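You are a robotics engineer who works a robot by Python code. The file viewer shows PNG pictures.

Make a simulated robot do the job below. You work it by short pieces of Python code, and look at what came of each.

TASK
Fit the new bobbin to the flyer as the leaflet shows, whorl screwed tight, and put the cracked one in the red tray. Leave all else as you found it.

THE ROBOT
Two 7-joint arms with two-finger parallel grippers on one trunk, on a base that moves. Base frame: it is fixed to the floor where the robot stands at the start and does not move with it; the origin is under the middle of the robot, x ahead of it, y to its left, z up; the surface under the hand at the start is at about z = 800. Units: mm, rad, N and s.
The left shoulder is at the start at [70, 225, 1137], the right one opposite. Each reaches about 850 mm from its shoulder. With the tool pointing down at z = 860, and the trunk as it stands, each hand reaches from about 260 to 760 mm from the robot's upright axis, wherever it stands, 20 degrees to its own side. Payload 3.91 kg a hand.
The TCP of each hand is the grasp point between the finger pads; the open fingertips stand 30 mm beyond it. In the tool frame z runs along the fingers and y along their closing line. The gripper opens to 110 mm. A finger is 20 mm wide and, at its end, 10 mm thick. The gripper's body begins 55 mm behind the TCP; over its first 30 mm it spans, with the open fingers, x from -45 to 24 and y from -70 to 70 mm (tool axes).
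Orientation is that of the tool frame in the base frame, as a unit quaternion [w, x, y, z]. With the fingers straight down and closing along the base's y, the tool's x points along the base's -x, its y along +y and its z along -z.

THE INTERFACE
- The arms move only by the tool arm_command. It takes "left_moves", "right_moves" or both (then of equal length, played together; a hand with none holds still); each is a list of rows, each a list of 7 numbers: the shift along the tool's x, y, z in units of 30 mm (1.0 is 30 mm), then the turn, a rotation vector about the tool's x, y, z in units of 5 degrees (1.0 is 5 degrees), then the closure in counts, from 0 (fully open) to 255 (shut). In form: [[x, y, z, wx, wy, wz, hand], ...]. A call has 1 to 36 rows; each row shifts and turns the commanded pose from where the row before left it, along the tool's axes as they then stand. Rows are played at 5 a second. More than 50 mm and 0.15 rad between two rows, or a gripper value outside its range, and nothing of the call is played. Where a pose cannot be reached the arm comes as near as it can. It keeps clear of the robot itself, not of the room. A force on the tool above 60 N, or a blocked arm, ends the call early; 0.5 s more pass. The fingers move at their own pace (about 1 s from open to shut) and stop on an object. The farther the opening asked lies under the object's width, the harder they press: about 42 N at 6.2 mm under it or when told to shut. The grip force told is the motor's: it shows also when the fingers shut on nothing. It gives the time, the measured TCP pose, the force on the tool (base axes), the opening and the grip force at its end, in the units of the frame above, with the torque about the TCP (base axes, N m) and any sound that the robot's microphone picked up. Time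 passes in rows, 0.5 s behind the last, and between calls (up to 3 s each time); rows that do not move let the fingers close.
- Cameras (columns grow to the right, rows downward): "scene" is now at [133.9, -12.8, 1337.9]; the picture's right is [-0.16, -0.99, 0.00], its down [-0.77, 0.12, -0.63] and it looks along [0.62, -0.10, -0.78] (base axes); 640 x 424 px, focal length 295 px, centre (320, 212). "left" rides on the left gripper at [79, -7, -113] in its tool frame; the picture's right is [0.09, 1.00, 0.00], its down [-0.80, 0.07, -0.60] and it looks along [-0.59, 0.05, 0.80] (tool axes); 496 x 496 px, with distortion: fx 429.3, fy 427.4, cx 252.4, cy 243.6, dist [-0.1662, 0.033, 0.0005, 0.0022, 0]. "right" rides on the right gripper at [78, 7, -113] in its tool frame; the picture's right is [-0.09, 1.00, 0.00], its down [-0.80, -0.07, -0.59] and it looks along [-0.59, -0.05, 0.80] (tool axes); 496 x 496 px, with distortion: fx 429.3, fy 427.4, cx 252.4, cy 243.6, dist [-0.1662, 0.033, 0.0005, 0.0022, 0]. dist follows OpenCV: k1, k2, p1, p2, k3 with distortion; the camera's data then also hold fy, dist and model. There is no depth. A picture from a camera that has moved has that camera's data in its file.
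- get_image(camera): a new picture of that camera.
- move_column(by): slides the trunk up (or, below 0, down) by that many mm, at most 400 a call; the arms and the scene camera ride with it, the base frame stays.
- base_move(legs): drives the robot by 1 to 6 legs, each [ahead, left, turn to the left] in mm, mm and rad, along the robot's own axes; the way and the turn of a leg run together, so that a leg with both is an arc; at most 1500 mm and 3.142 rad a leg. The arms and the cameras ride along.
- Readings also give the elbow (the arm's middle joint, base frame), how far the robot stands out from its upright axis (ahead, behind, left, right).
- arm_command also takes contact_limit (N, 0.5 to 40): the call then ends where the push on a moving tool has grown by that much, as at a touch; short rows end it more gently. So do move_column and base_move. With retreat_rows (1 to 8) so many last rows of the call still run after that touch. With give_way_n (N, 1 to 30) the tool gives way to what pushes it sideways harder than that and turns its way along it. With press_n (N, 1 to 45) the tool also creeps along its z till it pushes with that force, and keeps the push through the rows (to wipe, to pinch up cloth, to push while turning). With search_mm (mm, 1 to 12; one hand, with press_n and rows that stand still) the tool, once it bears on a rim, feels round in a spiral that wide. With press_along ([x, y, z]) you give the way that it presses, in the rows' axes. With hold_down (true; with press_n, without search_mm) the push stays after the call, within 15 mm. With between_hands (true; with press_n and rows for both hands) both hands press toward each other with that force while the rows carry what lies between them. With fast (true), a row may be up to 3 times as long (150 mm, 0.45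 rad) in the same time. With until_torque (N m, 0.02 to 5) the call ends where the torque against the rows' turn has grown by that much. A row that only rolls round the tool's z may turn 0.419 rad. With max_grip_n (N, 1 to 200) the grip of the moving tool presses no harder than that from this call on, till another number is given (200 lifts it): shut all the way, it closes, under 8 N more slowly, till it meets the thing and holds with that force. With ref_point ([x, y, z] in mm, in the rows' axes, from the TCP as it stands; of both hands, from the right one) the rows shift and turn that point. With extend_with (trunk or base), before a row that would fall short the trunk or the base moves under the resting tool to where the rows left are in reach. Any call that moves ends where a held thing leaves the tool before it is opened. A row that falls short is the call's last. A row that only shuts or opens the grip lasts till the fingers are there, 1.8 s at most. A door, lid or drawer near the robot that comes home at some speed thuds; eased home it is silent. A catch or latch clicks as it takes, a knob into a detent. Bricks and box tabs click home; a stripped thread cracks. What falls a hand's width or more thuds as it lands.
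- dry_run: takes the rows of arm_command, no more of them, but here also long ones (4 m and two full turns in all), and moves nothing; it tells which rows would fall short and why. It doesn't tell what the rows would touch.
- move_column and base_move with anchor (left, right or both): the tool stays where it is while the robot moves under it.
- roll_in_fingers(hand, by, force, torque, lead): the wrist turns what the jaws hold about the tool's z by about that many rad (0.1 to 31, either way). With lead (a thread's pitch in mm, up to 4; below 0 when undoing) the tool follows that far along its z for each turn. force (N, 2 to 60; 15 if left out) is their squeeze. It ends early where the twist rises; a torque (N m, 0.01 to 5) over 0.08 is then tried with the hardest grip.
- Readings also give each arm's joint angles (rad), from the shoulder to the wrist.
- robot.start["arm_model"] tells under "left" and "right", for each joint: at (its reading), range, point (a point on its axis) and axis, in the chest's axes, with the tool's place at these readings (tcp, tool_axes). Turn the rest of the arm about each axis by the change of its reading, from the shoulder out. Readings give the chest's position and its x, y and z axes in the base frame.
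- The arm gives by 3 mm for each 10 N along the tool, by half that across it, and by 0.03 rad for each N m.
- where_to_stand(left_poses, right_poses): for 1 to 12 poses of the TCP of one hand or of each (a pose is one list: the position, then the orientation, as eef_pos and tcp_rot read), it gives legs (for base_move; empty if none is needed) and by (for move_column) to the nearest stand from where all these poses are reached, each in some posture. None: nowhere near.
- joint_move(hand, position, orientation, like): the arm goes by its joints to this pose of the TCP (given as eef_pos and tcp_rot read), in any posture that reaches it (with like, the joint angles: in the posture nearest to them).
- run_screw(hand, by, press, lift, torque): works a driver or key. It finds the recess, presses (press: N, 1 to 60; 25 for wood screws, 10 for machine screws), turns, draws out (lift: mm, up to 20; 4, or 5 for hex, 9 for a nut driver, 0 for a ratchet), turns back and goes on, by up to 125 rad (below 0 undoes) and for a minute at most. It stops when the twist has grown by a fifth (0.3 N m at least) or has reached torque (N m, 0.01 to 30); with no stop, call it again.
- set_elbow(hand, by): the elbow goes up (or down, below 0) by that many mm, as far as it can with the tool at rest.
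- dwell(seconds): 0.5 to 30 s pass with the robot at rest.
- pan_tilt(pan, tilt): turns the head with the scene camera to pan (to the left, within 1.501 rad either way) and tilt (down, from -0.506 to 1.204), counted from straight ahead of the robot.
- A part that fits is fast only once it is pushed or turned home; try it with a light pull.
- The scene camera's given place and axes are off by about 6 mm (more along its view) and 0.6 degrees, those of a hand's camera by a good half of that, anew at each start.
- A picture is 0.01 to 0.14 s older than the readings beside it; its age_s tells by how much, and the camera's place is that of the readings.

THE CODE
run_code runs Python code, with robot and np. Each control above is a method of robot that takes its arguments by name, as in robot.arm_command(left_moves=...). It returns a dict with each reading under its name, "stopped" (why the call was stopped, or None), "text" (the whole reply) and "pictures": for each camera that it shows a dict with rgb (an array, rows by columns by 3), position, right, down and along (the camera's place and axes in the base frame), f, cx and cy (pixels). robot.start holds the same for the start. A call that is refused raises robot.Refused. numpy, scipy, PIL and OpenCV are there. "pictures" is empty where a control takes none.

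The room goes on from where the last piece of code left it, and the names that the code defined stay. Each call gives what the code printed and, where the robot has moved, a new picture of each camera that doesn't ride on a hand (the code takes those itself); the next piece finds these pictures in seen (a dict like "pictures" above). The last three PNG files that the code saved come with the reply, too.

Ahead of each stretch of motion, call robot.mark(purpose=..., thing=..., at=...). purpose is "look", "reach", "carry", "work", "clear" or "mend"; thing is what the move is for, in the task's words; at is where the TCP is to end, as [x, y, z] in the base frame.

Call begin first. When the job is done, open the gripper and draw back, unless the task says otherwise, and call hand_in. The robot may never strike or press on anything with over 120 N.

Request:
begin()

```text
The code runs in /workdir/runs/start0.
t: 0.0
left_eef_pos: [422.7, 134.4, 982.2]
left_tcp_rot: [-0.002, 0.0, 1.0, 0.0]
left_force: [0.1, 0.7, -0.5]
left_wrist_torque: [-0.01, -0.01, -0.01]
left_opening: 109.8
left_grip_force: 0.1
left_joint angles: [2.119, 0.653, -1.838, 1.998, -1.461, 0.419, 2.882]
left_elbow: [284.6, 392.2, 1266.1]
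right_eef_pos: [435.5, -226.3, 1074.0]
right_tcp_rot: [0.001, 0.0, 1.0, 0.001]
right_force: [-0.5, 0.3, 0.8]
right_wrist_torque: [0.02, 0.01, 0.0]
right_opening: 109.9
right_grip_force: 0.0
right_joint angles: [-0.356, 2.538, 0.658, 1.948, -1.21, 0.824, 2.613]
right_elbow: [173.0, -385.5, 1370.6]
trunk travel left (down, up): [-632.0, 308.0]
robot x, y, heading: [-2.2, -0.7, -0.003]
stands out: [488.0, 265.0, 462.0, 464.0]
chest position: [5.3, 0.2, 1135.6]
chest axes: [[1.0, 0.0, -0.0037], [0.0, 1.0, 0.0002], [0.0037, -0.0002, 1.0]]
head pan, tilt: [-0.157, 0.887]
at 0 s; pictures: scene
```

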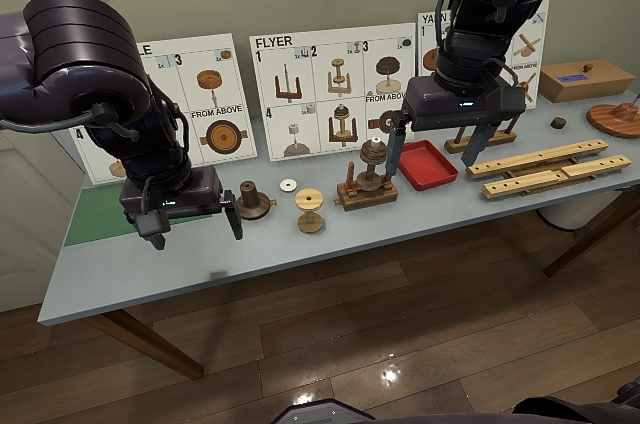

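```python
from PIL import Image
import cv2, os
print(robot.start.keys())
def save(p,name,scale=1,crop=None):
    im=Image.fromarray(p['rgb'] if isinstance(p,dict) else p)
    if crop: im=im.crop(crop)
    if scale!=1: im=im.resize((int(im.width*scale),int(im.height*scale)),Image.LANCZOS)
    im.save(name)
r=robot.get_image(camera='scene'); print(r['text'])
S0=r['pictures']['scene']
print({k:v for k,v in S0.items() if k!='rgb'})
save(S0,'s0.png',5,(235,10,465,245))
L0=robot.get_image(camera='left')['pictures']['left']; save(L0,'l0.png',2)
R0=robot.get_image(camera='right')['pictures']['right']; save(R0,'r0.png',2)
print({k:v for k,v in R0.items() if k!='rgb'})
print(robot.start['arm_model'])
```

```text
dict_keys(['stopped', 'text', 't', 'left_eef_pos', 'left_tcp_rot', 'left_force', 'left_wrist_torque', 'left_opening', 'left_grip_force', 'left_joint angles', 'left_elbow', 'right_eef_pos', 'right_tcp_rot', 'right_force', 'right_wrist_torque', 'right_opening', 'right_grip_force', 'right_joint angles', 'right_elbow', 'trunk travel left (down, up)', 'robot x, y, heading', 'stands out', 'chest position', 'chest axes', 'head pan, tilt', 'pictures', 'arm_model'])
taken
{'position': array([ 133.9,  -12.8, 1337.9]), 'right': array([-1.568e-01, -9.876e-01,  3.000e-04]), 'down': array([-0.7678,  0.1216, -0.6291]), 'along': array([ 0.6213, -0.0989, -0.7773]), 'f': 295.1, 'cx': 320.0, 'cy': 212.0, 'age_s': 0.029}
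{'position': array([ 357.3, -220.4, 1187.5]), 'right': array([ 0.0863,  0.9963, -0.0014]), 'down': array([ 0.8007, -0.0686,  0.5951]), 'along': array([ 0.5928, -0.0524, -0.8036]), 'f': 429.3, 'cx': 252.4, 'cy': 243.6, 'fy': 427.4, 'dist': array([-0.1662,  0.033 ,  0.0005,  0.0022,  0.    ]), 'model': 'radial', 'age_s': 0.04}
{'left': {'at': [2.11831, 0.65293, -1.83818, 1.9984, -1.46119, 0.41905, 2.88119], 'range': [[-1.15192, 2.96706], [-0.40143, 2.56563], [-2.56563, 2.56563], [0.03491, 2.51327], [-1.46608, 1.46608], [-2.00713, 2.00713], [-3.00197, 3.00197]], 'point': [[65.8, 155.3, 0.4], [65.8, 225.3, 0.4], [126.7, 280.0, 37.8], [281.5, 392.2, 126.8], [384.5, 126.4, 107.1], [414.4, 134.3, 38.8], [414.8, 134.3, -16.2]], 'axis': [[0.0, -1.0, 0.0002], [-0.5237, 0.0002, 0.8519], [-0.6767, -0.6076, -0.4159], [0.3684, 0.2096, -0.9057], [-0.8801, -0.2351, -0.4124], [-0.2573, 0.9663, -0.0018], [-0.0064, 0.0002, 1.0]], 'slides': [False, False, False, False, False, False, False], 'tcp': [415.6, 134.2, -151.2], 'tool_axes': [[-1.0, 0.0001, -0.0064], [0.0001, 1.0, -0.0002], [0.0064, -0.0002, -1.0]]}, 'right': {'at': [-0.35587, 2.53771, 0.65747, 1.94831, -1.20916, 0.82362, 2.61258], 'range': [[-1.15192, 2.96706], [-0.40143, 2.56563], [-2.56563, 2.56563], [0.03491, 2.51327], [-1.46608, 1.46608], [-2.00713, 2.00713], [-3.00197, 3.00197]], 'point': [[65.8, -154.7, 0.5], [65.8, -224.7, 0.5], [91.4, -275.8, 70.0], [168.2, -385.0, 233.4], [378.6, -198.9, 180.9], [426.5, -226.6, 130.2], [426.8, -226.7, 75.2]], 'axis': [[0.0, -1.0, 0.0002], [-0.9386, 0.0001, 0.345], [0.284, -0.5676, 0.7728], [-0.4186, 0.6517, 0.6325], [0.5819, -0.3422, 0.7377], [0.5041, 0.8636, 0.003], [0.0068, -0.0005, -1.0]], 'slides': [False, False, False, False, False, False, False], 'tcp': [427.8, -226.7, -59.7], 'tool_axes':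 [[-1.0, -0.0006, -0.0068], [-0.0006, 1.0, -0.0005], [0.0068, -0.0005, -1.0]]}}
at 0 s; pictures: s0.png, l0.png, r0.png
```

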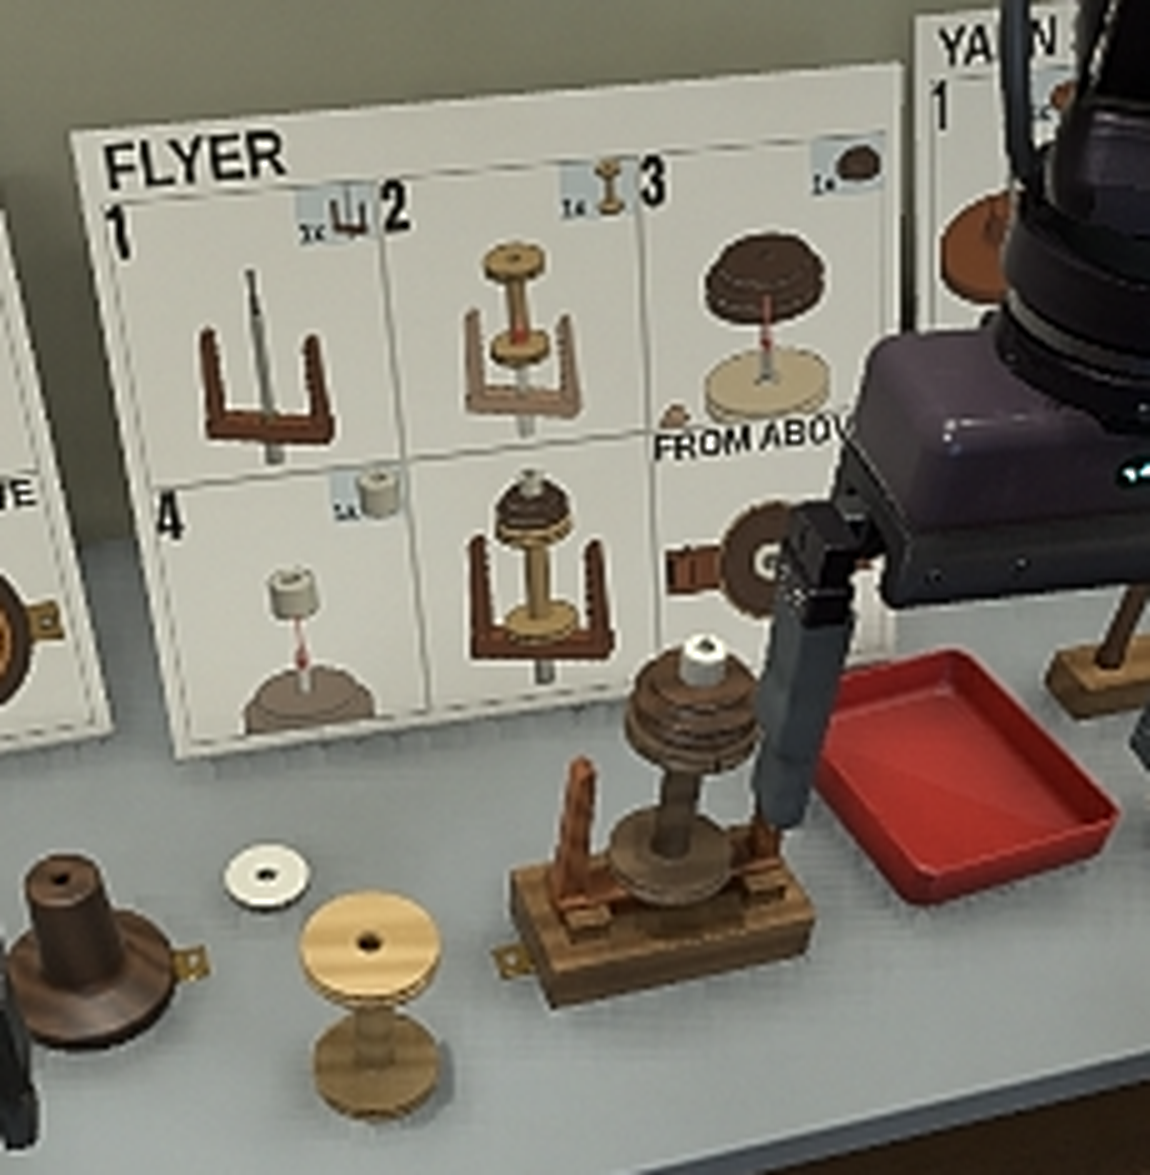

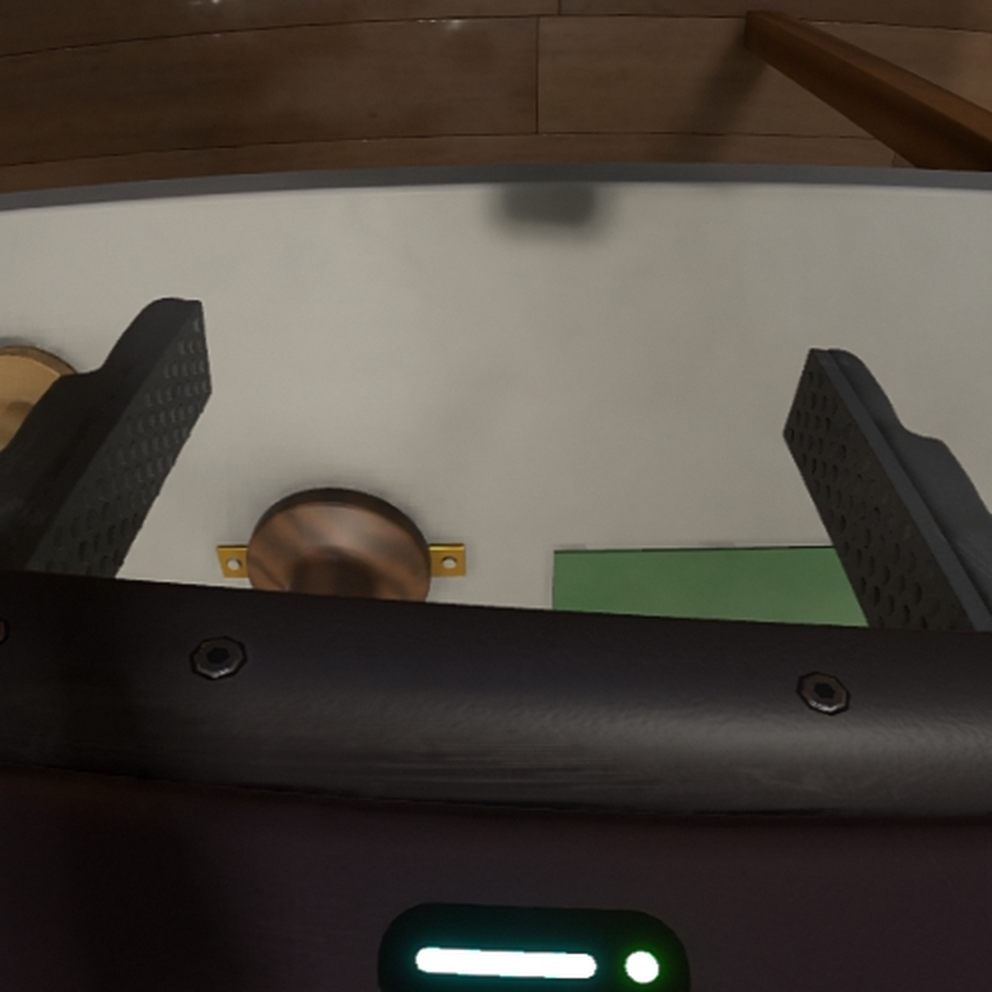

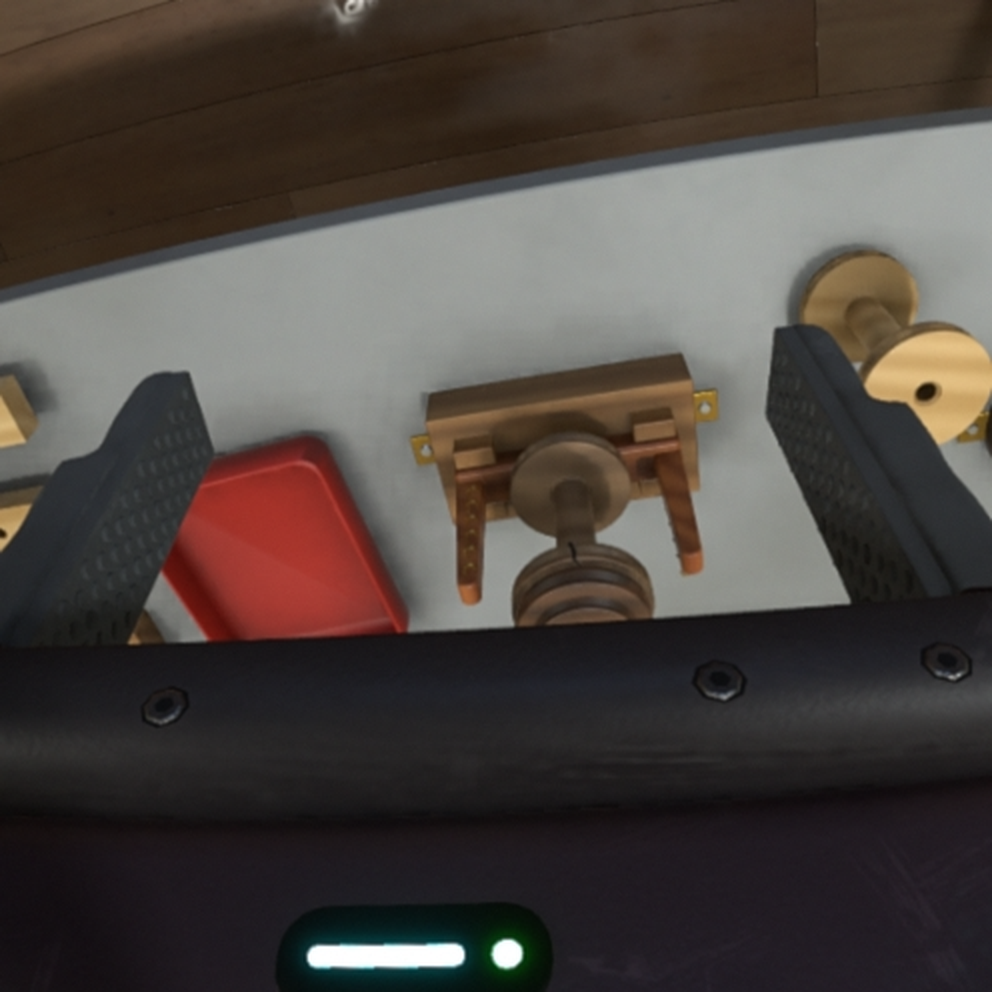

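```python
from scipy.spatial.transform import Rotation as Rot
from scipy.optimize import least_squares
np.set_printoptions(precision=2,suppress=True,linewidth=150)
def Kof(p): return np.array([[p['f'],0,p['cx']],[0,p.get('fy',p['f']),p['cy']],[0,0,1.]])
def ray(p,u,v):
    if 'dist' in p:
        xy=cv2.undistortPointsIter(np.array([[[u,v]]],float),Kof(p),np.array(p['dist'],float),None,None,(3,50,1e-9))[0,0]
    else: xy=np.array([(u-p['cx'])/p['f'],(v-p['cy'])/p['f']])
    d=xy[0]*np.array(p['right'])+xy[1]*np.array(p['down'])+np.array(p['along'])
    return np.array(p['position'],float),d/np.linalg.norm(d)
def onz(p,u,v,z):
    o,d=ray(p,u,v); return o+d*(z-o[2])/d[2]
def proj(p,X):
    X=np.atleast_2d(np.array(X,float))-np.array(p['position'])
    c=np.stack([X@np.array(p['right']),X@np.array(p['down']),X@np.array(p['along'])],1)
    uv,_=cv2.projectPoints(c,np.zeros(3),np.zeros(3),Kof(p),np.array(p.get('dist',np.zeros(5)),float))
    return uv[:,0,:]
def tri(*obs):
    A=np.zeros((3,3));b=np.zeros(3);rs=[ray(*o) for o in obs]
    for o,d in rs:
        M=np.eye(3)-np.outer(d,d);A+=M;b+=M@o
    X=np.linalg.solve(A,b)
    return X,[float(np.linalg.norm(np.cross(X-o,d))) for o,d in rs]
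def grab(cam,n=6):
    ps=[robot.get_image(camera=cam)['pictures'][cam] for i in range(n)]
    p=dict(ps[-1]); p['rgb']=np.mean([q['rgb'].astype(float) for q in ps],0).round().astype(np.uint8); return p
S0=grab('scene',10)
def s5(u,v): return (S0,235+u/5,10+v/5)
print('new bobbin top hole',tri(s5(369,942),(R0,927/2,392/2)))
print('lug',tri(s5(511,961),(R0,706/2,408/2)))
print('arm left top',tri(s5(581,763),(R0,693/2,566/2)))
print('lug2',tri(s5(192,961),(L0,234/2,565/2)))
save(S0,'s1.png',12,(325,125,410,220))
save(S0,'s2.png',9,(295,30,420,160))
save(S0,'s3.png',14,(270,170,340,240))
```

```text
new bobbin top hole (array([550.66, -53.81, 871.58]), [3.0133306359269474, 3.0133306359269003])
lug (array([ 611.49, -131.21,  775.98]), [3.2010961349232043, 3.20109613492318])
arm left top (array([ 618.38, -159.21,  898.12]), [3.1804411307791502, 3.1804411307789677])
lug2 (array([610.76,  24.87, 805.34]), [3.046184766265529, 3.046184766265673])
at 0 s; pictures: s1.png, s2.png, s3.png
```

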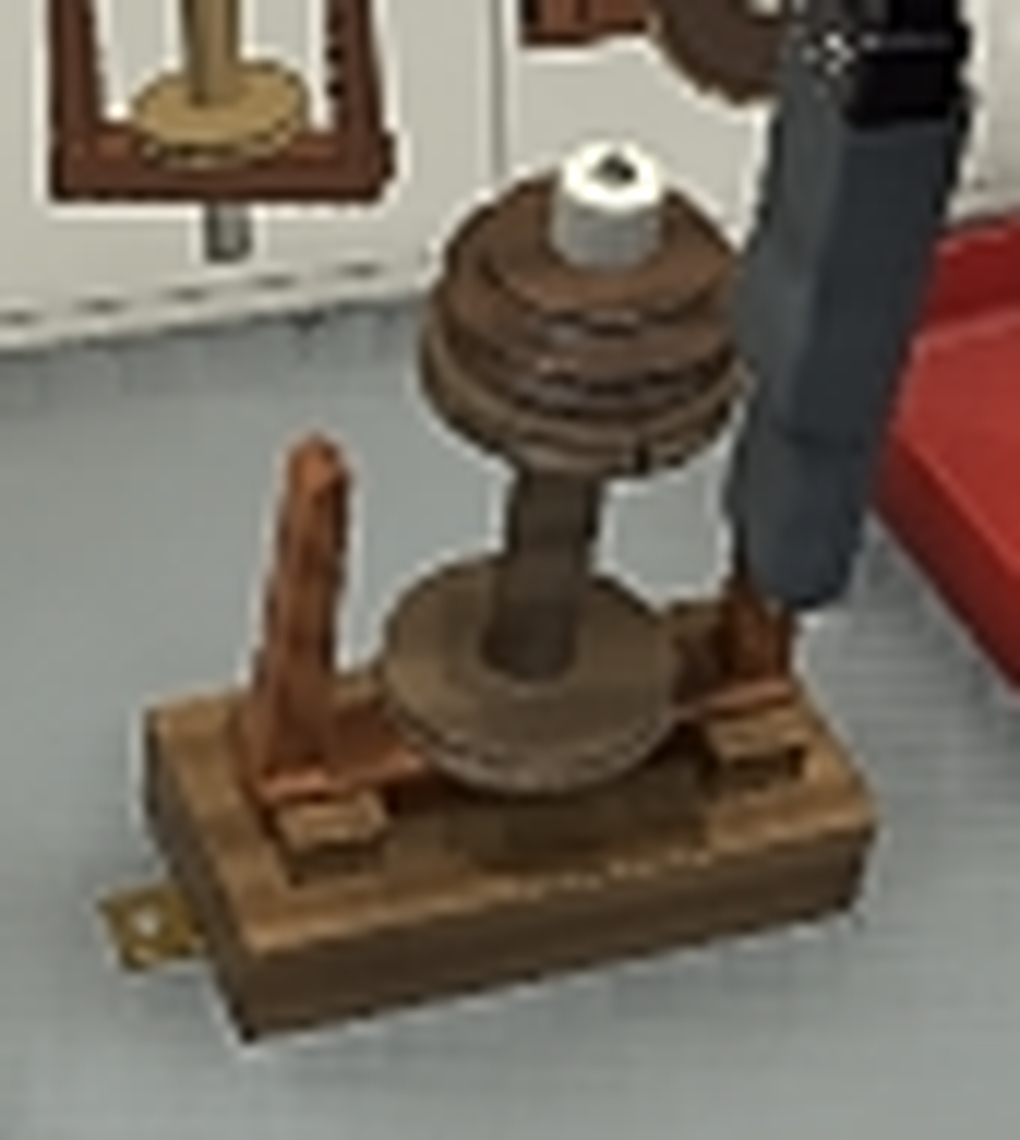

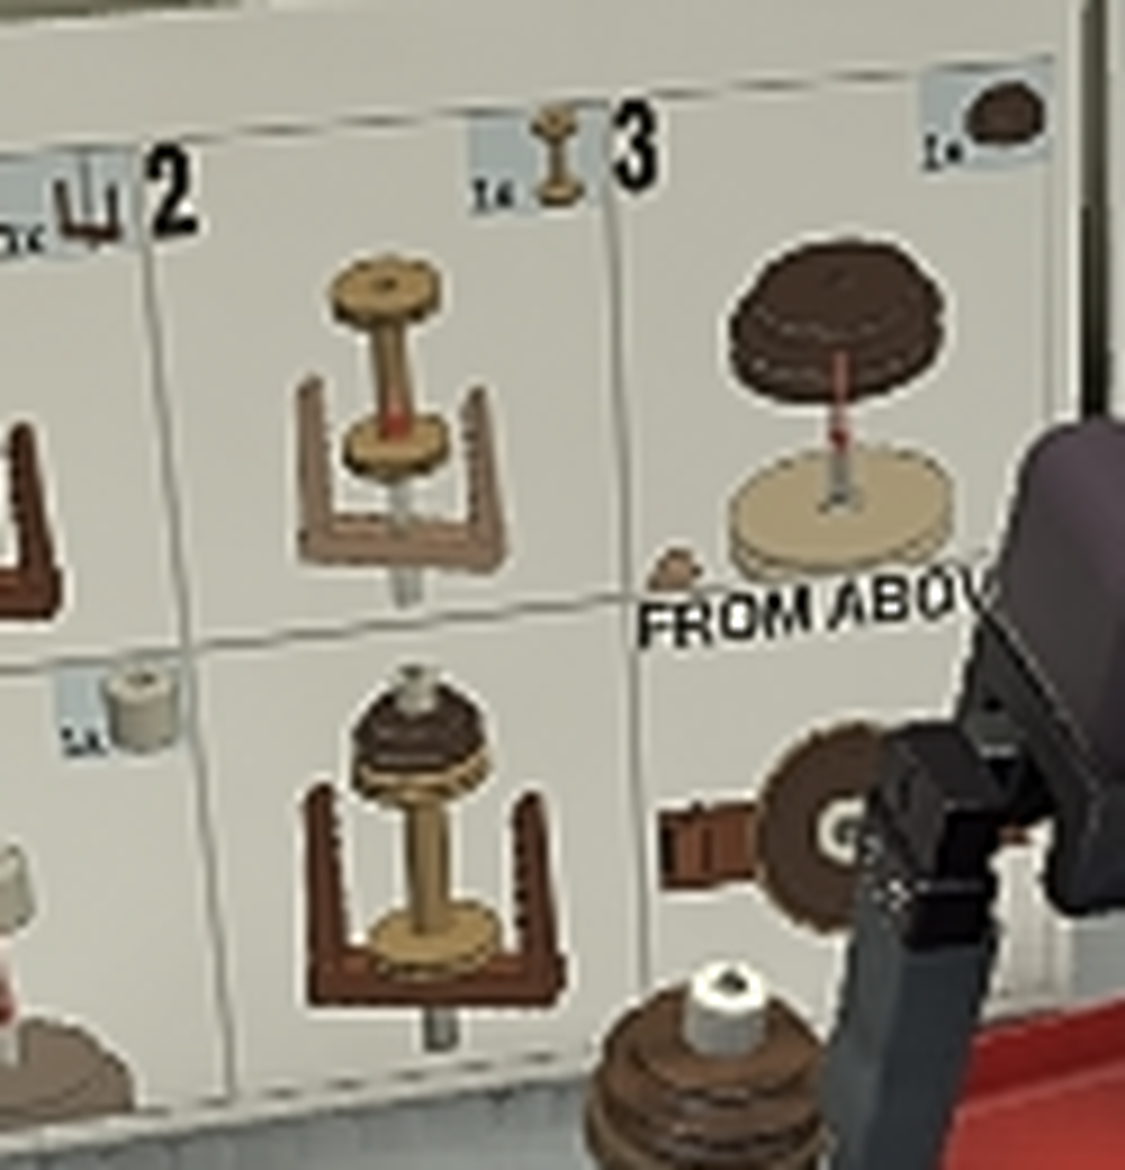

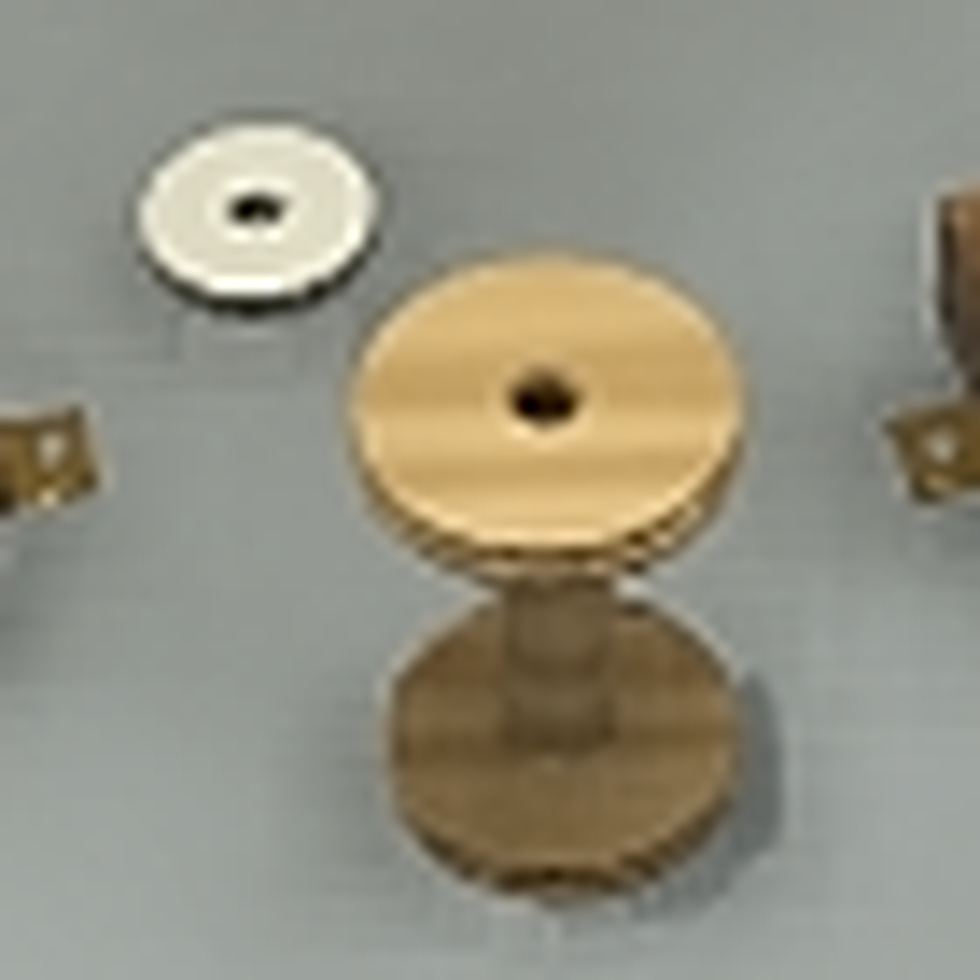

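```python
R0=grab('right',6)
for z in (790,802):
    print(z)
    print(' lugL',onz(*s5(511,961),z),onz(R0,706/2,408/2,z),' lugR',onz(R0,425/2,450/2,z))
    print(' lug2',onz(*s5(192,961),z),onz(L0,234/2,565/2,z),onz(R0,975/2,430/2,z))
for z in (930,945,960,975): print(onz(S0,325+612/12-.5,125+170/12-.5,z))
for z in (870,885,900): print(onz(S0,270+545/14-.5,170+400/14-.5,z),onz(R0,927/2,392/2,z))
for uv in [(953,652),(1118,815),(915,880)]: print('tray',onz(*s5(*uv),825))
print('edge',onz(S0,320,254,800),onz(S0,450,226,800))
print('leaflet',onz(*s5(180,757),800),onz(*s5(893,655),800))
save(R0,'r1.png',6,(195,165,370,325))
save(R0,'r2.png',8,(380,110,496,240))
```

```text
790
 lugL [ 595.8  -129.06  790.  ] [ 606.2  -132.72  790.  ]  lugR [ 620.8  -288.57  790.  ]
 lug2 [620.31  25.6  790.  ] [629.1   19.02 790.  ] [632.47  26.53 790.  ]
802
 lugL [ 585.68 -126.51  802.  ] [ 598.69 -135.36  802.  ]  lugR [ 612.85 -286.51  802.  ]
 lug2 [609.66  24.76 802.  ] [617.99  23.21 802.  ] [624.17  19.08 802.  ]
[ 648.03 -219.64  930.  ]
[ 629.12 -212.04  945.  ]
[ 610.21 -204.43  960.  ]
[ 591.31 -196.82  975.  ]
[549.27 -54.05 870.  ] [554.98 -51.05 870.  ]
[535.96 -52.73 885.  ] [545.64 -59.06 885.  ]
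[522.64 -51.41 900.  ] [536.31 -67.06 900.  ]
tray [ 751.04 -408.48  825.  ]
tray [ 613.62 -440.56  825.  ]
tray [ 586.47 -323.75  825.  ]
edge [451.63 -63.43 800.  ] [ 477.7  -364.86  800.  ]
leaflet [759.79  22.74 800.  ] [ 783.92 -392.18  800.  ]
at 0 s; pictures: r1.png, r2.png
```

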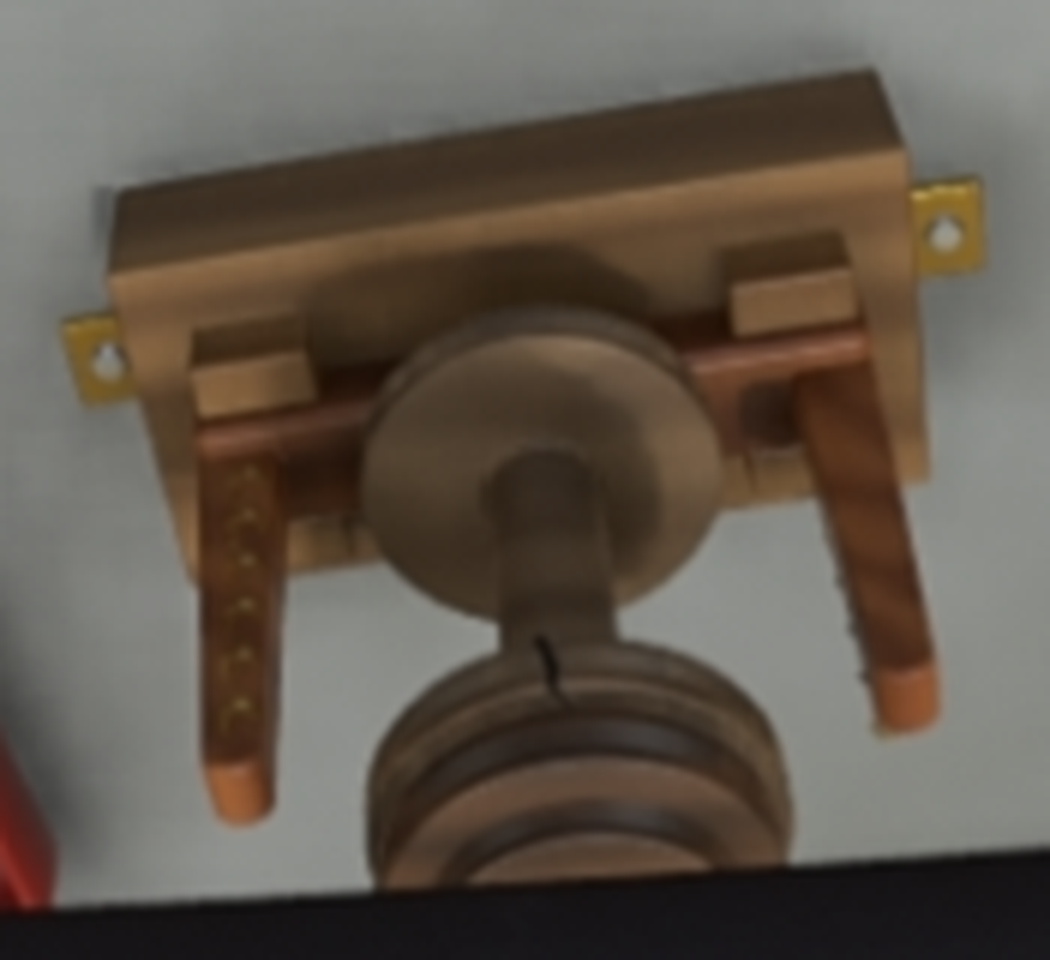

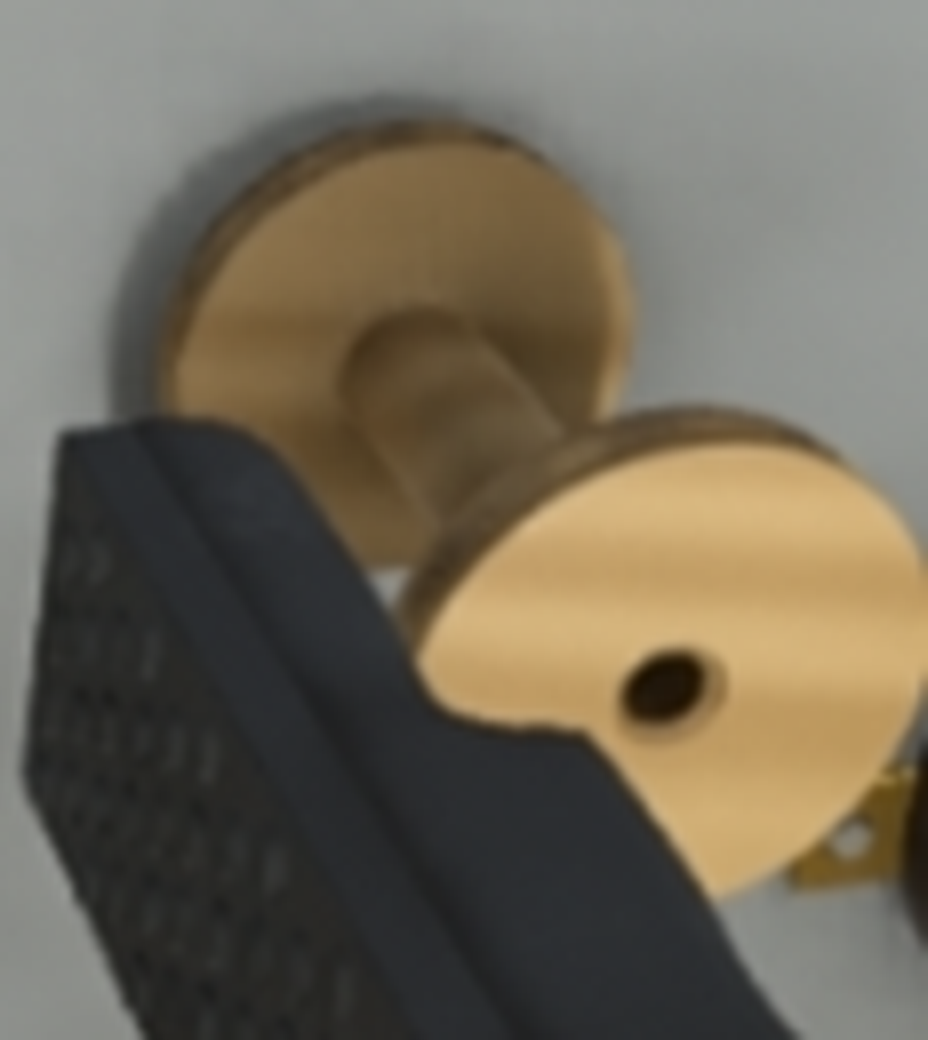

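```python
from scipy.interpolate import PchipInterpolator
last=dict(robot.start)
def Rq(q): return Rot.from_quat([q[1],q[2],q[3],q[0]])
def qR(R): q=R.as_quat(); return [q[3],q[0],q[1],q[2]]
DOWN=Rq([0,0,1,0])
def yaw(deg): return Rot.from_euler('z',deg,degrees=True)*DOWN
def cnt(mm): return float(np.clip(255*(1-mm/110.),0,255))
gripc={'left':0.,'right':0.}
def pose(h='right'): return np.array(last[h+'_eef_pos'],float),Rq(last[h+'_tcp_rot'])
def rep(r,h='right'):
    last.update({k:v for k,v in r.items() if k!='pictures'})
    p,R=pose(h)
    print('t',r.get('t'),'stop:',r.get('stopped'),'pos',p,'rot',(R*DOWN.inv()).as_rotvec(degrees=True),'F',r[h+'_force'],'T',r[h+'_wrist_torque'],'open',r[h+'_opening'],'gf',r[h+'_grip_force'])
    ex={k:v for k,v in r.items() if k not in robot.start}
    if ex: print('   ',ex)
    return r
def path_pts(P,blend):
    P=[np.array(p,float) for p in P]; out=[P[0]]
    for i in range(1,len(P)-1):
        a=P[i-1]-P[i];b=P[i+1]-P[i];la=np.linalg.norm(a);lb=np.linalg.norm(b)
        ra=min(blend,la*(0.95 if i==1 else .5));rb=min(blend,lb*(0.95 if i==len(P)-2 else .5))
        A=P[i]+a/la*ra;B=P[i]+b/lb*rb
        for t in np.linspace(0,1,12): out.append((1-t)**2*A+2*t*(1-t)*P[i]+t*t*B)
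    out.append(P[-1]); return np.array(out)
def mkrows(way,R1=None,op=None,h='right',v=150,blend=25,rot_span=(0,1),op_span=(0,1),n=None):
    p0,R0_=pose(h); R1=R0_ if R1 is None else R1
    way=np.atleast_2d(np.array(way,float))
    pts=path_pts([p0]+list(way),blend)
    s=np.r_[0,np.cumsum(np.linalg.norm(np.diff(pts,axis=0),axis=1)+1e-9)]
    rv=(R0_.inv()*R1).as_rotvec(); ang=np.linalg.norm(rv)
    if n is None: n=int(min(36,max(2,np.ceil(s[-1]/(v/5)*1.5),np.ceil(ang/0.14*1.5/(rot_span[1]-rot_span[0])))))
    g0=gripc[h]; g1=g0 if op is None else cnt(op)
    rows=[];pp,Rp=p0,R0_
    for i in range(1,n+1):
        t=i/n;u=3*t*t-2*t**3
        p=np.array([np.interp(u*s[-1],s,pts[:,k]) for k in range(3)])
        R=R0_*Rot.from_rotvec(rv*np.clip((u-rot_span[0])/(rot_span[1]-rot_span[0]),0,1))
        g=g0+(g1-g0)*np.clip((u-op_span[0])/(op_span[1]-op_span[0]),0,1)
        if abs(g-g1)<10 and u>op_span[0]: g=g1
        rows.append([float(x) for x in (*(Rp.inv().apply(p-pp)/30),*((Rp.inv()*R).as_rotvec(degrees=True)/5),g)])
        pp,Rp=p,R
    return rows
def go(way,R1=None,op=None,h='right',v=150,blend=25,rot_span=(0,1),op_span=(0,1),n=None,**kw):
    rows=mkrows(way,R1,op,h,v,blend,rot_span,op_span,n)
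    r=robot.arm_command(**{h+'_moves':rows},**kw); gripc[h]=rows[-1][6]
    return rep(r,h)
def grip(op,h='right',n=1,**kw):
    gripc[h]=cnt(op)
    return rep(robot.arm_command(**{h+'_moves':[[0,0,0,0,0,0,gripc[h]]]*n},**kw),h)
def shot(h='right',n=6):
    p=grab(h,n); p['tcp'],p['R']=pose(h); p['op']=last[h+'_opening']; return p
R0['tcp'],R0['R']=pose(); R0['op']=109.9
print(robot.dry_run(right_moves=mkrows([[604,-211,1090],[604,-211,940],[520,-211,830]],yaw(0)))['text'])
robot.mark(purpose='reach',thing='bearing on the flyer',at=[604,-211,1035])
r=go([[580,-213,1060],[604,-211,1035]],yaw(0),op=70,blend=60)
print(r['text'])
R1=shot(); save(R1,'r1.png',2)
```

```text
right hand would fall short: row 6, 7, 8, 9 (row 6: joint 2, 5 at its end (1 is at the shoulder); short by 16.0 mm and 0.0 rad; another posture of the arm reaches the last pose; with extend_with the robot looks for a place from which the rows are in reach)
t 1.4 stop: None pos [ 502.  -222.6 1065.9] rot [ 0.   -0.34  0.  ] F [0.2, 0.1, -0.3] T [0.0, 0.03, 0.0] open 93.2 gf 0.1
    {'right hand out of reach, approached as far as the arm can': 'row 4 (row 4: joint 2, 5 at its end (1 is at the shoulder); short by 7.0 mm and 0.0 rad)', "right joints allow a turn about the tool's z of": [0.524, -5.411]}
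t: 1.4
left_eef_pos: [422.4, 133.3, 983.3]
left_tcp_rot: [-0.001, 0.0, 1.0, 0.0]
left_force: [-0.7, -0.6, -0.2]
left_wrist_torque: [-0.01, -0.01, 0.03]
left_opening: 109.8
left_grip_force: 0.1
left_joint angles: [2.119, 0.654, -1.838, 2.002, -1.461, 0.419, 2.883]
left_elbow: [284.6, 392.2, 1266.1]
right_eef_pos: [502.0, -222.6, 1065.9]
right_tcp_rot: [0.003, 0.0, 1.0, 0.0]
right_force: [0.2, 0.1, -0.3]
right_wrist_torque: [0.0, 0.03, 0.0]
right_opening: 93.2
right_grip_force: 0.1
right_joint angles: [-0.709, 2.55, 0.937, 1.621, -1.466, 0.672, 2.407]
right_elbow: [244.4, -379.3, 1322.8]
right hand out of reach, approached as far as the arm can: row 4 (row 4: joint 2, 5 at its end (1 is at the shoulder); short by 7.0 mm and 0.0 rad)
right joints allow a turn about the tool's z of: [0.524, -5.411]
trunk travel left (down, up): [-632.0, 308.0]
robot x, y, heading: [-2.2, -0.7, -0.003]
stands out: [554.0, 265.0, 462.0, 460.0]
chest position: [4.9, 0.3, 1135.7]
chest axes: [[1.0, -0.0001, -0.0034], [0.0001, 1.0, 0.0002], [0.0034, -0.0002, 1.0]]
head pan, tilt: [-0.157, 0.887]
at 1 s; pictures: scene, r1.png
```

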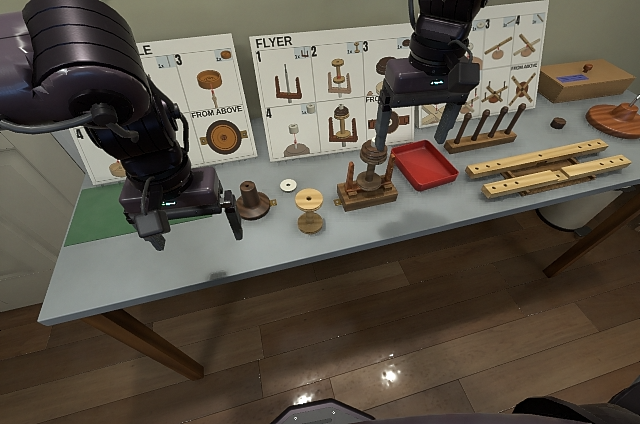

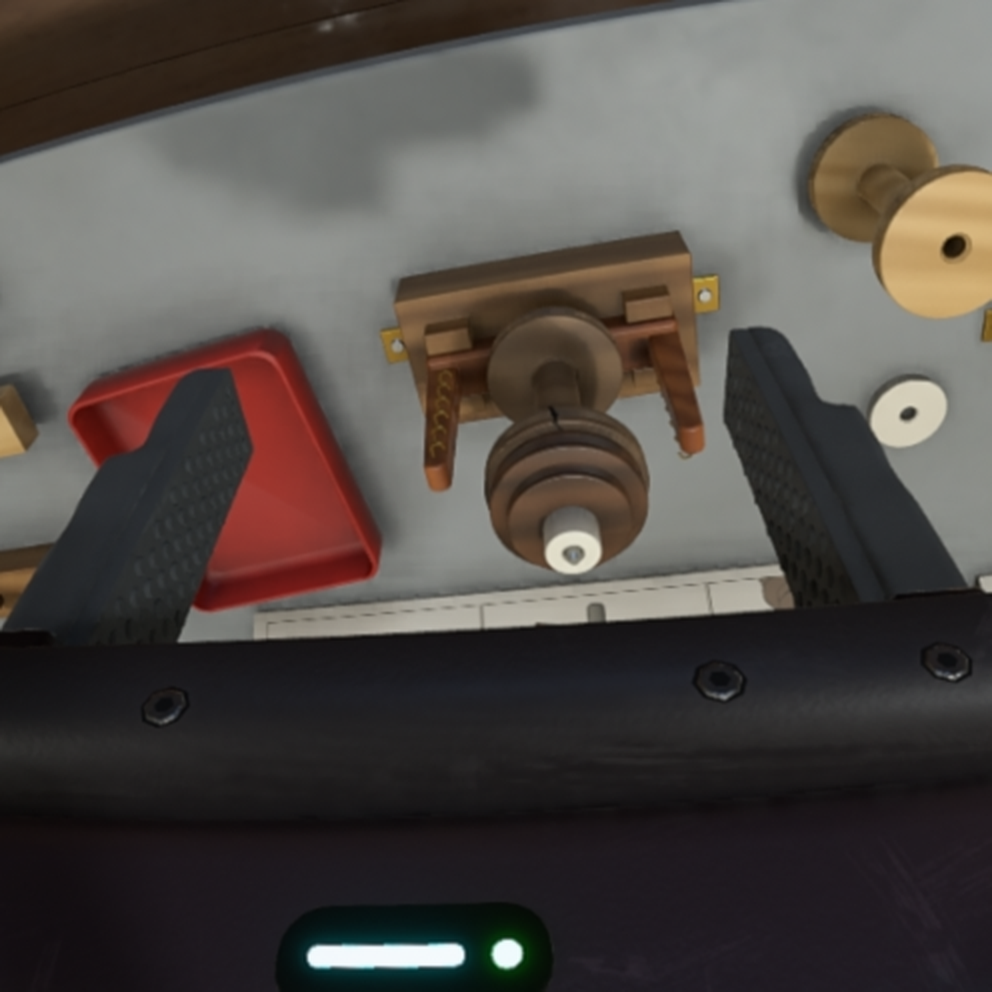

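```python
gripc['right']=cnt(93.2)
AM=robot.start['arm_model']
def fk(q,h='right'):
    m=AM[h]; R=np.eye(3);t=np.zeros(3)
    for i in range(7):
        Ri=Rot.from_rotvec(np.array(m['axis'][i])*(q[i]-m['at'][i])).as_matrix();p=np.array(m['point'][i])
        t=t+R@(p-Ri@p);R=R@Ri
    return R@np.array(m['tcp'])+t, R@np.array(m['tool_axes']).T
q=np.array(last['right_joint angles']); print(fk(q)[0]+last['chest position'],fk(q)[1])
def ik(p,R,q0,h='right'):
    rg=np.array(AM[h]['range']);mid=rg.mean(1);hw=(rg[:,1]-rg[:,0])/2
    def f(q):
        a,b=fk(q,h)
        return np.r_[(a-p),300*Rot.from_matrix(b@R.as_matrix().T).as_rotvec(),2*((q-mid)/hw)**4]
    s=least_squares(f,np.clip(q0,rg[:,0]+1e-3,rg[:,1]-1e-3),bounds=(rg[:,0],rg[:,1]),max_nfev=150)
    return s.x,np.linalg.norm(s.fun[:6]),np.minimum(s.x-rg[:,0],rg[:,1]-s.x)
T=[[606,-211,1075],[606,-211,935],[545,-58,890],[545,-58,1050],[660,-375,900],[650,-350,1050],[520,-200,825]]
w=robot.where_to_stand(right_poses=[t+[0,0,1,0] for t in T]); print(w['text'])
import time
for dx,dz in [(0,100),(0,180),(80,100),(80,180),(80,260)]:
    t0=time.time();out=[]
    for t in T:
        x,e,m=ik(np.array(t)-np.array(last['chest position'])-[dx,0,dz],DOWN,q)
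        out.append('%.0f/%.2f(j%d) j7=%.1f'%(e,m[:6].min(),m[:6].argmin()+1,x[6]))
    print(dx,dz,out,time.time()-t0)
```

```text
[ 499.68 -221.6  1068.4 ] [[-1.   -0.    0.01]
 [-0.    1.   -0.  ]
 [-0.01 -0.   -1.  ]]
legs: [[75.0, -75.0, 0.0]]
by: 0.0
0 100 ['34/0.00(j1) j7=2.3', '54/0.00(j1) j7=2.5', '115/0.00(j1) j7=2.8', '77/0.00(j2) j7=2.7', '66/0.00(j1) j7=2.3', '34/0.00(j1) j7=1.9', '63/0.00(j1) j7=2.7'] 0.10179829597473145
0 180 ['39/0.00(j1) j7=2.4', '87/0.00(j1) j7=2.6', '153/0.00(j1) j7=2.8', '89/0.00(j1) j7=2.8', '106/0.00(j1) j7=2.5', '41/0.00(j2) j7=2.2', '118/0.00(j1) j7=2.7'] 0.12032175064086914
80 100 ['0/0.00(j2) j7=2.5', '7/0.00(j1) j7=2.6', '85/0.00(j1) j7=2.9', '46/0.00(j2) j7=2.9', '10/0.00(j1) j7=2.3', '0/0.04(j2) j7=2.1', '31/0.00(j1) j7=2.8'] 0.09630584716796875
80 180 ['0/0.00(j2) j7=2.6', '43/0.00(j1) j7=2.6', '126/0.00(j1) j7=2.9', '58/0.00(j1) j7=2.9', '55/0.00(j1) j7=2.5', '0/0.06(j2) j7=2.2', '91/0.00(j1) j7=2.7'] 0.11051559448242188
80 260 ['14/0.00(j1) j7=2.6', '94/0.00(j1) j7=2.7', '177/0.00(j1) j7=2.8', '85/0.00(j1) j7=2.9', '113/0.00(j1) j7=2.5', '11/0.00(j1) j7=2.4', '158/0.00(j1) j7=2.7'] 0.12743425369262695
at 1 s; pictures: scene
```

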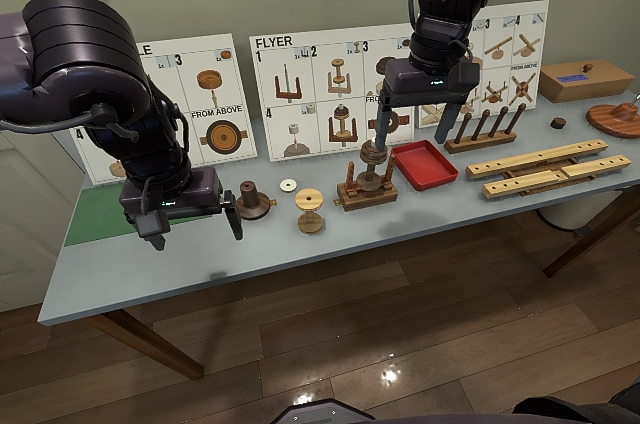

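```python
rng=np.random.default_rng(0)
rg=np.array(AM['right']['range'])
C=np.array(last['chest position'])
sols=[]
for i in range(40):
    x,e,m=ik(np.array([606,-211,1035])-C,DOWN,rng.uniform(rg[:,0],rg[:,1]))
    if e<1 and not any(np.abs(x-s).max()<0.3 for s in sols): sols.append(x); print(x,m.min())
for s in sols:
  print(s)
  for d in [(0,0,0),(0,0,100),(0,0,200),(80,0,0),(80,0,100),(80,0,200),(80,-75,100)]:
    out=[]
    for t in T:
        x,e,m=ik(np.array(t)-C-d,DOWN,s)
        out.append('%.0f/%.2f(j%d) %.1f'%(e,m[:6].min(),m[:6].argmin()+1,x[6]))
    print(d,out)
```

```text
[ 2.24  0.24 -2.45  1.1  -1.29  0.88  2.26] 0.11665566392513904
[ 2.26 -0.27  2.51  1.11  1.26  0.9  -2.23] 0.05576687714355222
[ 2.24  0.24 -2.45  1.1  -1.29  0.88  2.26]
(0, 0, 0) ['0/0.01(j3) 2.2', '0/0.21(j5) 2.3', '0/0.24(j5) 2.7', '0/0.22(j5) 2.7', '2/0.00(j3) 1.8', '20/0.00(j5) 1.7', '0/0.26(j5) 2.5']
(0, 0, 100) ['0/0.20(j5) 2.3', '0/0.25(j5) 2.3', '0/0.25(j5) 2.6', '0/0.23(j5) 2.7', '1/0.00(j3) 1.9', '0/0.00(j3) 1.9', '0/0.30(j5) 2.4']
(0, 0, 200) ['0/0.23(j5) 2.3', '0/0.29(j5) 2.2', '0/0.27(j5) 2.4', '0/0.25(j5) 2.7', '14/0.00(j3) 2.1', '0/0.21(j5) 1.8', '0/0.36(j5) 2.1']
(80, 0, 0) ['0/0.17(j3) 2.4', '0/0.22(j5) 2.5', '0/0.24(j5) 2.9', '0/0.22(j5) 2.9', '0/0.17(j5) 2.0', '0/0.00(j3) 2.0', '0/0.25(j5) 2.7']
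(80, 0, 100) ['0/0.20(j5) 2.5', '0/0.25(j5) 2.5', '0/0.25(j5) 2.9', '0/0.24(j5) 3.0', '0/0.25(j5) 1.9', '0/0.15(j5) 2.1', '0/0.29(j5) 2.5']
(80, 0, 200) ['0/0.24(j5) 2.5', '0/0.30(j5) 2.4', '0/0.27(j5) 2.7', '0/0.25(j5) 2.9', '0/0.33(j5) 1.8', '0/0.22(j5) 2.1', '0/0.37(j5) 2.3']
(80, -75, 100) ['0/0.23(j5) 2.7', '0/0.26(j5) 2.6', '0/0.22(j5) 2.9', '0/0.17(j5) 3.0', '0/0.26(j5) 2.1', '0/0.19(j5) 2.3', '0/0.28(j5) 2.7']
[ 2.26 -0.27  2.51  1.11  1.26  0.9  -2.23]
(0, 0, 0) ['0/0.00(j3) -2.1', '0/0.03(j2) -2.3', '69/0.00(j2) -1.8', '61/0.00(j2) -1.8', '0/0.02(j3) -2.4', '12/0.00(j3) -2.2', '31/0.00(j2) -2.6']
(0, 0, 100) ['0/0.06(j2) -2.3', '0/0.00(j2) -2.4', '68/0.00(j2) -2.0', '63/0.00(j2) -1.7', '2/0.00(j3) -2.4', '0/0.11(j3) -2.3', '20/0.00(j2) -2.6']
(0, 0, 200) ['0/0.01(j2) -2.4', '0/0.02(j2) -2.2', '50/0.00(j2) -2.1', '71/0.00(j2) -1.9', '19/0.00(j3) -2.5', '0/0.22(j5) -2.3', '0/0.00(j2) -2.5']
(80, 0, 0) ['0/0.00(j3) -2.4', '21/0.00(j2) -2.6', '127/0.00(j2) -1.8', '118/0.00(j2) -2.1', '0/0.26(j2) -2.6', '0/0.23(j3) -2.6', '60/0.00(j2) -2.8']
(80, 0, 100) ['18/0.00(j2) -2.6', '22/0.00(j2) -2.7', '125/0.00(j2) -2.0', '124/0.00(j2) -1.9', '0/0.26(j2) -2.5', '0/0.20(j2) -2.6', '51/0.00(j2) -2.8']
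(80, 0, 200) ['23/0.00(j2) -2.6', '12/0.00(j2) -2.6', '105/0.00(j2) -2.2', '128/0.00(j2) -1.6', '0/0.28(j5) -2.3', '0/0.17(j2) -2.6', '32/0.00(j2) -2.7']
(80, -75, 100) ['54/0.00(j2) -2.2', '62/0.00(j2) -2.4', '96/0.00(j2) -1.3', '146/0.00(j2) -1.5', '0/0.09(j2) -2.5', '0/0.06(j2) -2.6', '99/0.00(j2) -2.6']
at 1 s; pictures: none, as the robot has not moved
```

```python
res=[]
for dx in (120,160,200):
  for dy in (0,60,120,180):
    for dz in (-100,-40,20,80):
        o=[ik(np.array(t)-C-[dx,dy,dz],DOWN,q) for t in T]
        res.append((max(e for x,e,m in o),-min(m[:6].min() for x,e,m in o),(dx,dy,dz),['%.0f/%.2f(j%d) %.1f'%(e,m[:6].min(),m[:6].argmin()+1,x[6]) for x,e,m in o]))
res.sort(key=lambda a:(round(a[0]),a[1]))
for a in res[:10]: print(a[2],a[3])
# swing of a straight joint interpolation
x,e,m=ik(np.array([604,-211,1100])-C-[80,0,180],DOWN,sols[0])
for t in np.linspace(0,1,11):
    a,b=fk(q+(x-q)*t); print(a+C,b[:,2])
```

```text
(200, 120, 20) ['0/0.18(j2) 2.3', '0/0.36(j2) 2.4', '0/0.18(j1) 3.0', '0/0.19(j2) 3.0', '0/0.38(j2) 2.0', '0/0.19(j2) 1.9', '0/0.22(j4) 2.5']
(200, 180, 80) ['0/0.28(j2) 2.2', '0/0.45(j2) 2.2', '0/0.22(j1) 2.8', '0/0.14(j4) 2.8', '0/0.28(j1) 1.9', '0/0.29(j2) 1.8', '0/0.42(j4) 2.2']
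(160, 180, 80) ['0/0.24(j2) 2.2', '0/0.37(j2) 2.2', '0/0.17(j1) 2.7', '0/0.26(j2) 2.7', '0/0.13(j1) 2.0', '0/0.23(j2) 1.8', '0/0.29(j1) 2.3']
(160, 180, 20) ['0/0.15(j2) 2.1', '0/0.34(j2) 2.2', '0/0.27(j2) 2.8', '0/0.20(j2) 2.7', '0/0.28(j2) 1.8', '0/0.13(j2) 1.7', '0/0.43(j4) 2.3']
(160, 120, 20) ['0/0.14(j2) 2.3', '0/0.30(j2) 2.4', '0/0.14(j2) 2.9', '0/0.13(j2) 2.9', '0/0.29(j2) 2.0', '0/0.14(j2) 1.9', '0/0.34(j4) 2.5']
(200, 120, 80) ['0/0.27(j2) 2.4', '0/0.39(j2) 2.4', '0/0.07(j1) 3.0', '0/0.16(j4) 3.0', '0/0.32(j1) 2.0', '0/0.29(j2) 2.0', '0/0.24(j1) 2.4']
(200, 120, -40) ['0/0.06(j2) 2.2', '0/0.30(j2) 2.4', '0/0.16(j4) 3.0', '0/0.12(j2) 2.9', '0/0.32(j2) 1.9', '0/0.07(j2) 1.8', '0/0.14(j4) 2.5']
(120, 120, 20) ['0/0.08(j2) 2.2', '0/0.23(j2) 2.4', '0/0.09(j2) 2.8', '0/0.07(j2) 2.8', '0/0.18(j1) 2.0', '0/0.06(j2) 1.8', '0/0.30(j1) 2.5']
(200, 180, -40) ['0/0.06(j2) 2.0', '0/0.31(j2) 2.2', '0/0.13(j4) 2.8', '0/0.16(j2) 2.7', '0/0.31(j2) 1.8', '0/0.06(j2) 1.6', '0/0.24(j4) 2.3']
(200, 180, 20) ['0/0.18(j2) 2.1', '0/0.39(j2) 2.2', '0/0.16(j4) 2.8', '0/0.18(j4) 2.8', '0/0.38(j2) 1.8', '0/0.18(j2) 1.7', '0/0.06(j5) 2.1']
[ 499.68 -221.6  1068.4 ] [ 0.01 -0.   -1.  ]
[ 491.51 -352.25 1100.46] [ 0.12  0.   -0.99]
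[ 456.21 -448.89 1093.15] [ 0.19  0.08 -0.98]
[ 425.38 -495.28 1047.15] [ 0.24  0.21 -0.95]
[ 418.96 -486.89  983.76] [ 0.25  0.37 -0.89]
[ 436.37 -432.05  928.9 ] [ 0.22  0.52 -0.83]
[ 462.32 -349.92  897.2 ] [ 0.12  0.61 -0.78]
[ 481.56 -265.68  886.76] [ 0.    0.62 -0.79]
[ 491.24 -204.19  887.22] [-0.09  0.51 -0.86]
[ 501.65 -183.68  894.45] [-0.09  0.29 -0.95]
[ 524. -211.  920.] [ 0.  0. -1.]
at 1 s; pictures: none, as the robot has not moved
```

```python
print('lugL',tri((R0,195+944/6-.5,165+234/6-.5),(R1,705/2,296/2)))
print('hole',tri((R0,380+673/8-.5,110+696/8-.5),(R1,955/2,248/2)))
print('leg foot',onz(S0,197,378,0),'base front',onz(S0,320,400,250),onz(S0,320,400,100))
robot.mark(purpose='reach',thing='bearing on the flyer',at=[604,-211,1035])
r=rep(robot.base_move(legs=[[150,150,0]],anchor='right')); print(r['text'])
```

```text
lugL (array([ 601.57, -134.66,  796.36]), [0.7360205782856034, 0.7360205782855693])
hole (array([545.93, -58.84, 885.47]), [0.22653093843298433, 0.22653093843274671])
leg foot [435.17 437.94   0.  ] base front [255.94 -32.59 250.  ] [272.77 -35.32 100.  ]
t 6.1 stop: None pos [ 499.2 -227.  1065. ] rot [ 0.11 -0.34 -0.23] F [-0.4, -0.8, 0.7] T [-0.02, -0.02, 0.0] open 93.2 gf 0.1
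t: 6.1
left_eef_pos: [570.7, 279.5, 982.1]
left_tcp_rot: [-0.001, 0.002, 1.0, 0.001]
left_force: [-0.8, -0.1, -0.1]
left_wrist_torque: [0.0, 0.0, 0.01]
left_opening: 109.8
left_grip_force: 0.0
left_joint angles: [2.117, 0.651, -1.838, 1.997, -1.463, 0.421, 2.88]
left_elbow: [436.9, 536.9, 1262.6]
right_eef_pos: [499.2, -227.0, 1065.0]
right_tcp_rot: [0.003, 0.002, 1.0, 0.001]
right_force: [-0.4, -0.8, 0.7]
right_wrist_torque: [-0.02, -0.02, 0.0]
right_opening: 93.2
right_grip_force: 0.1
right_joint angles: [0.126, 2.218, 0.185, 2.103, -1.468, 0.707, 2.162]
right_elbow: [212.8, -311.9, 1322.0]
trunk travel left (down, up): [-632.0, 308.0]
robot x, y, heading: [147.9, 149.2, -0.004]
stands out: [469.0, 265.0, 461.0, 544.0]
chest position: [153.1, 146.0, 1137.1]
chest axes: [[1.0, -0.0048, -0.003], [0.0048, 1.0, 0.0009], [0.003, -0.0009, 1.0]]
head pan, tilt: [-0.157, 0.887]
at 6 s; pictures: scene
```

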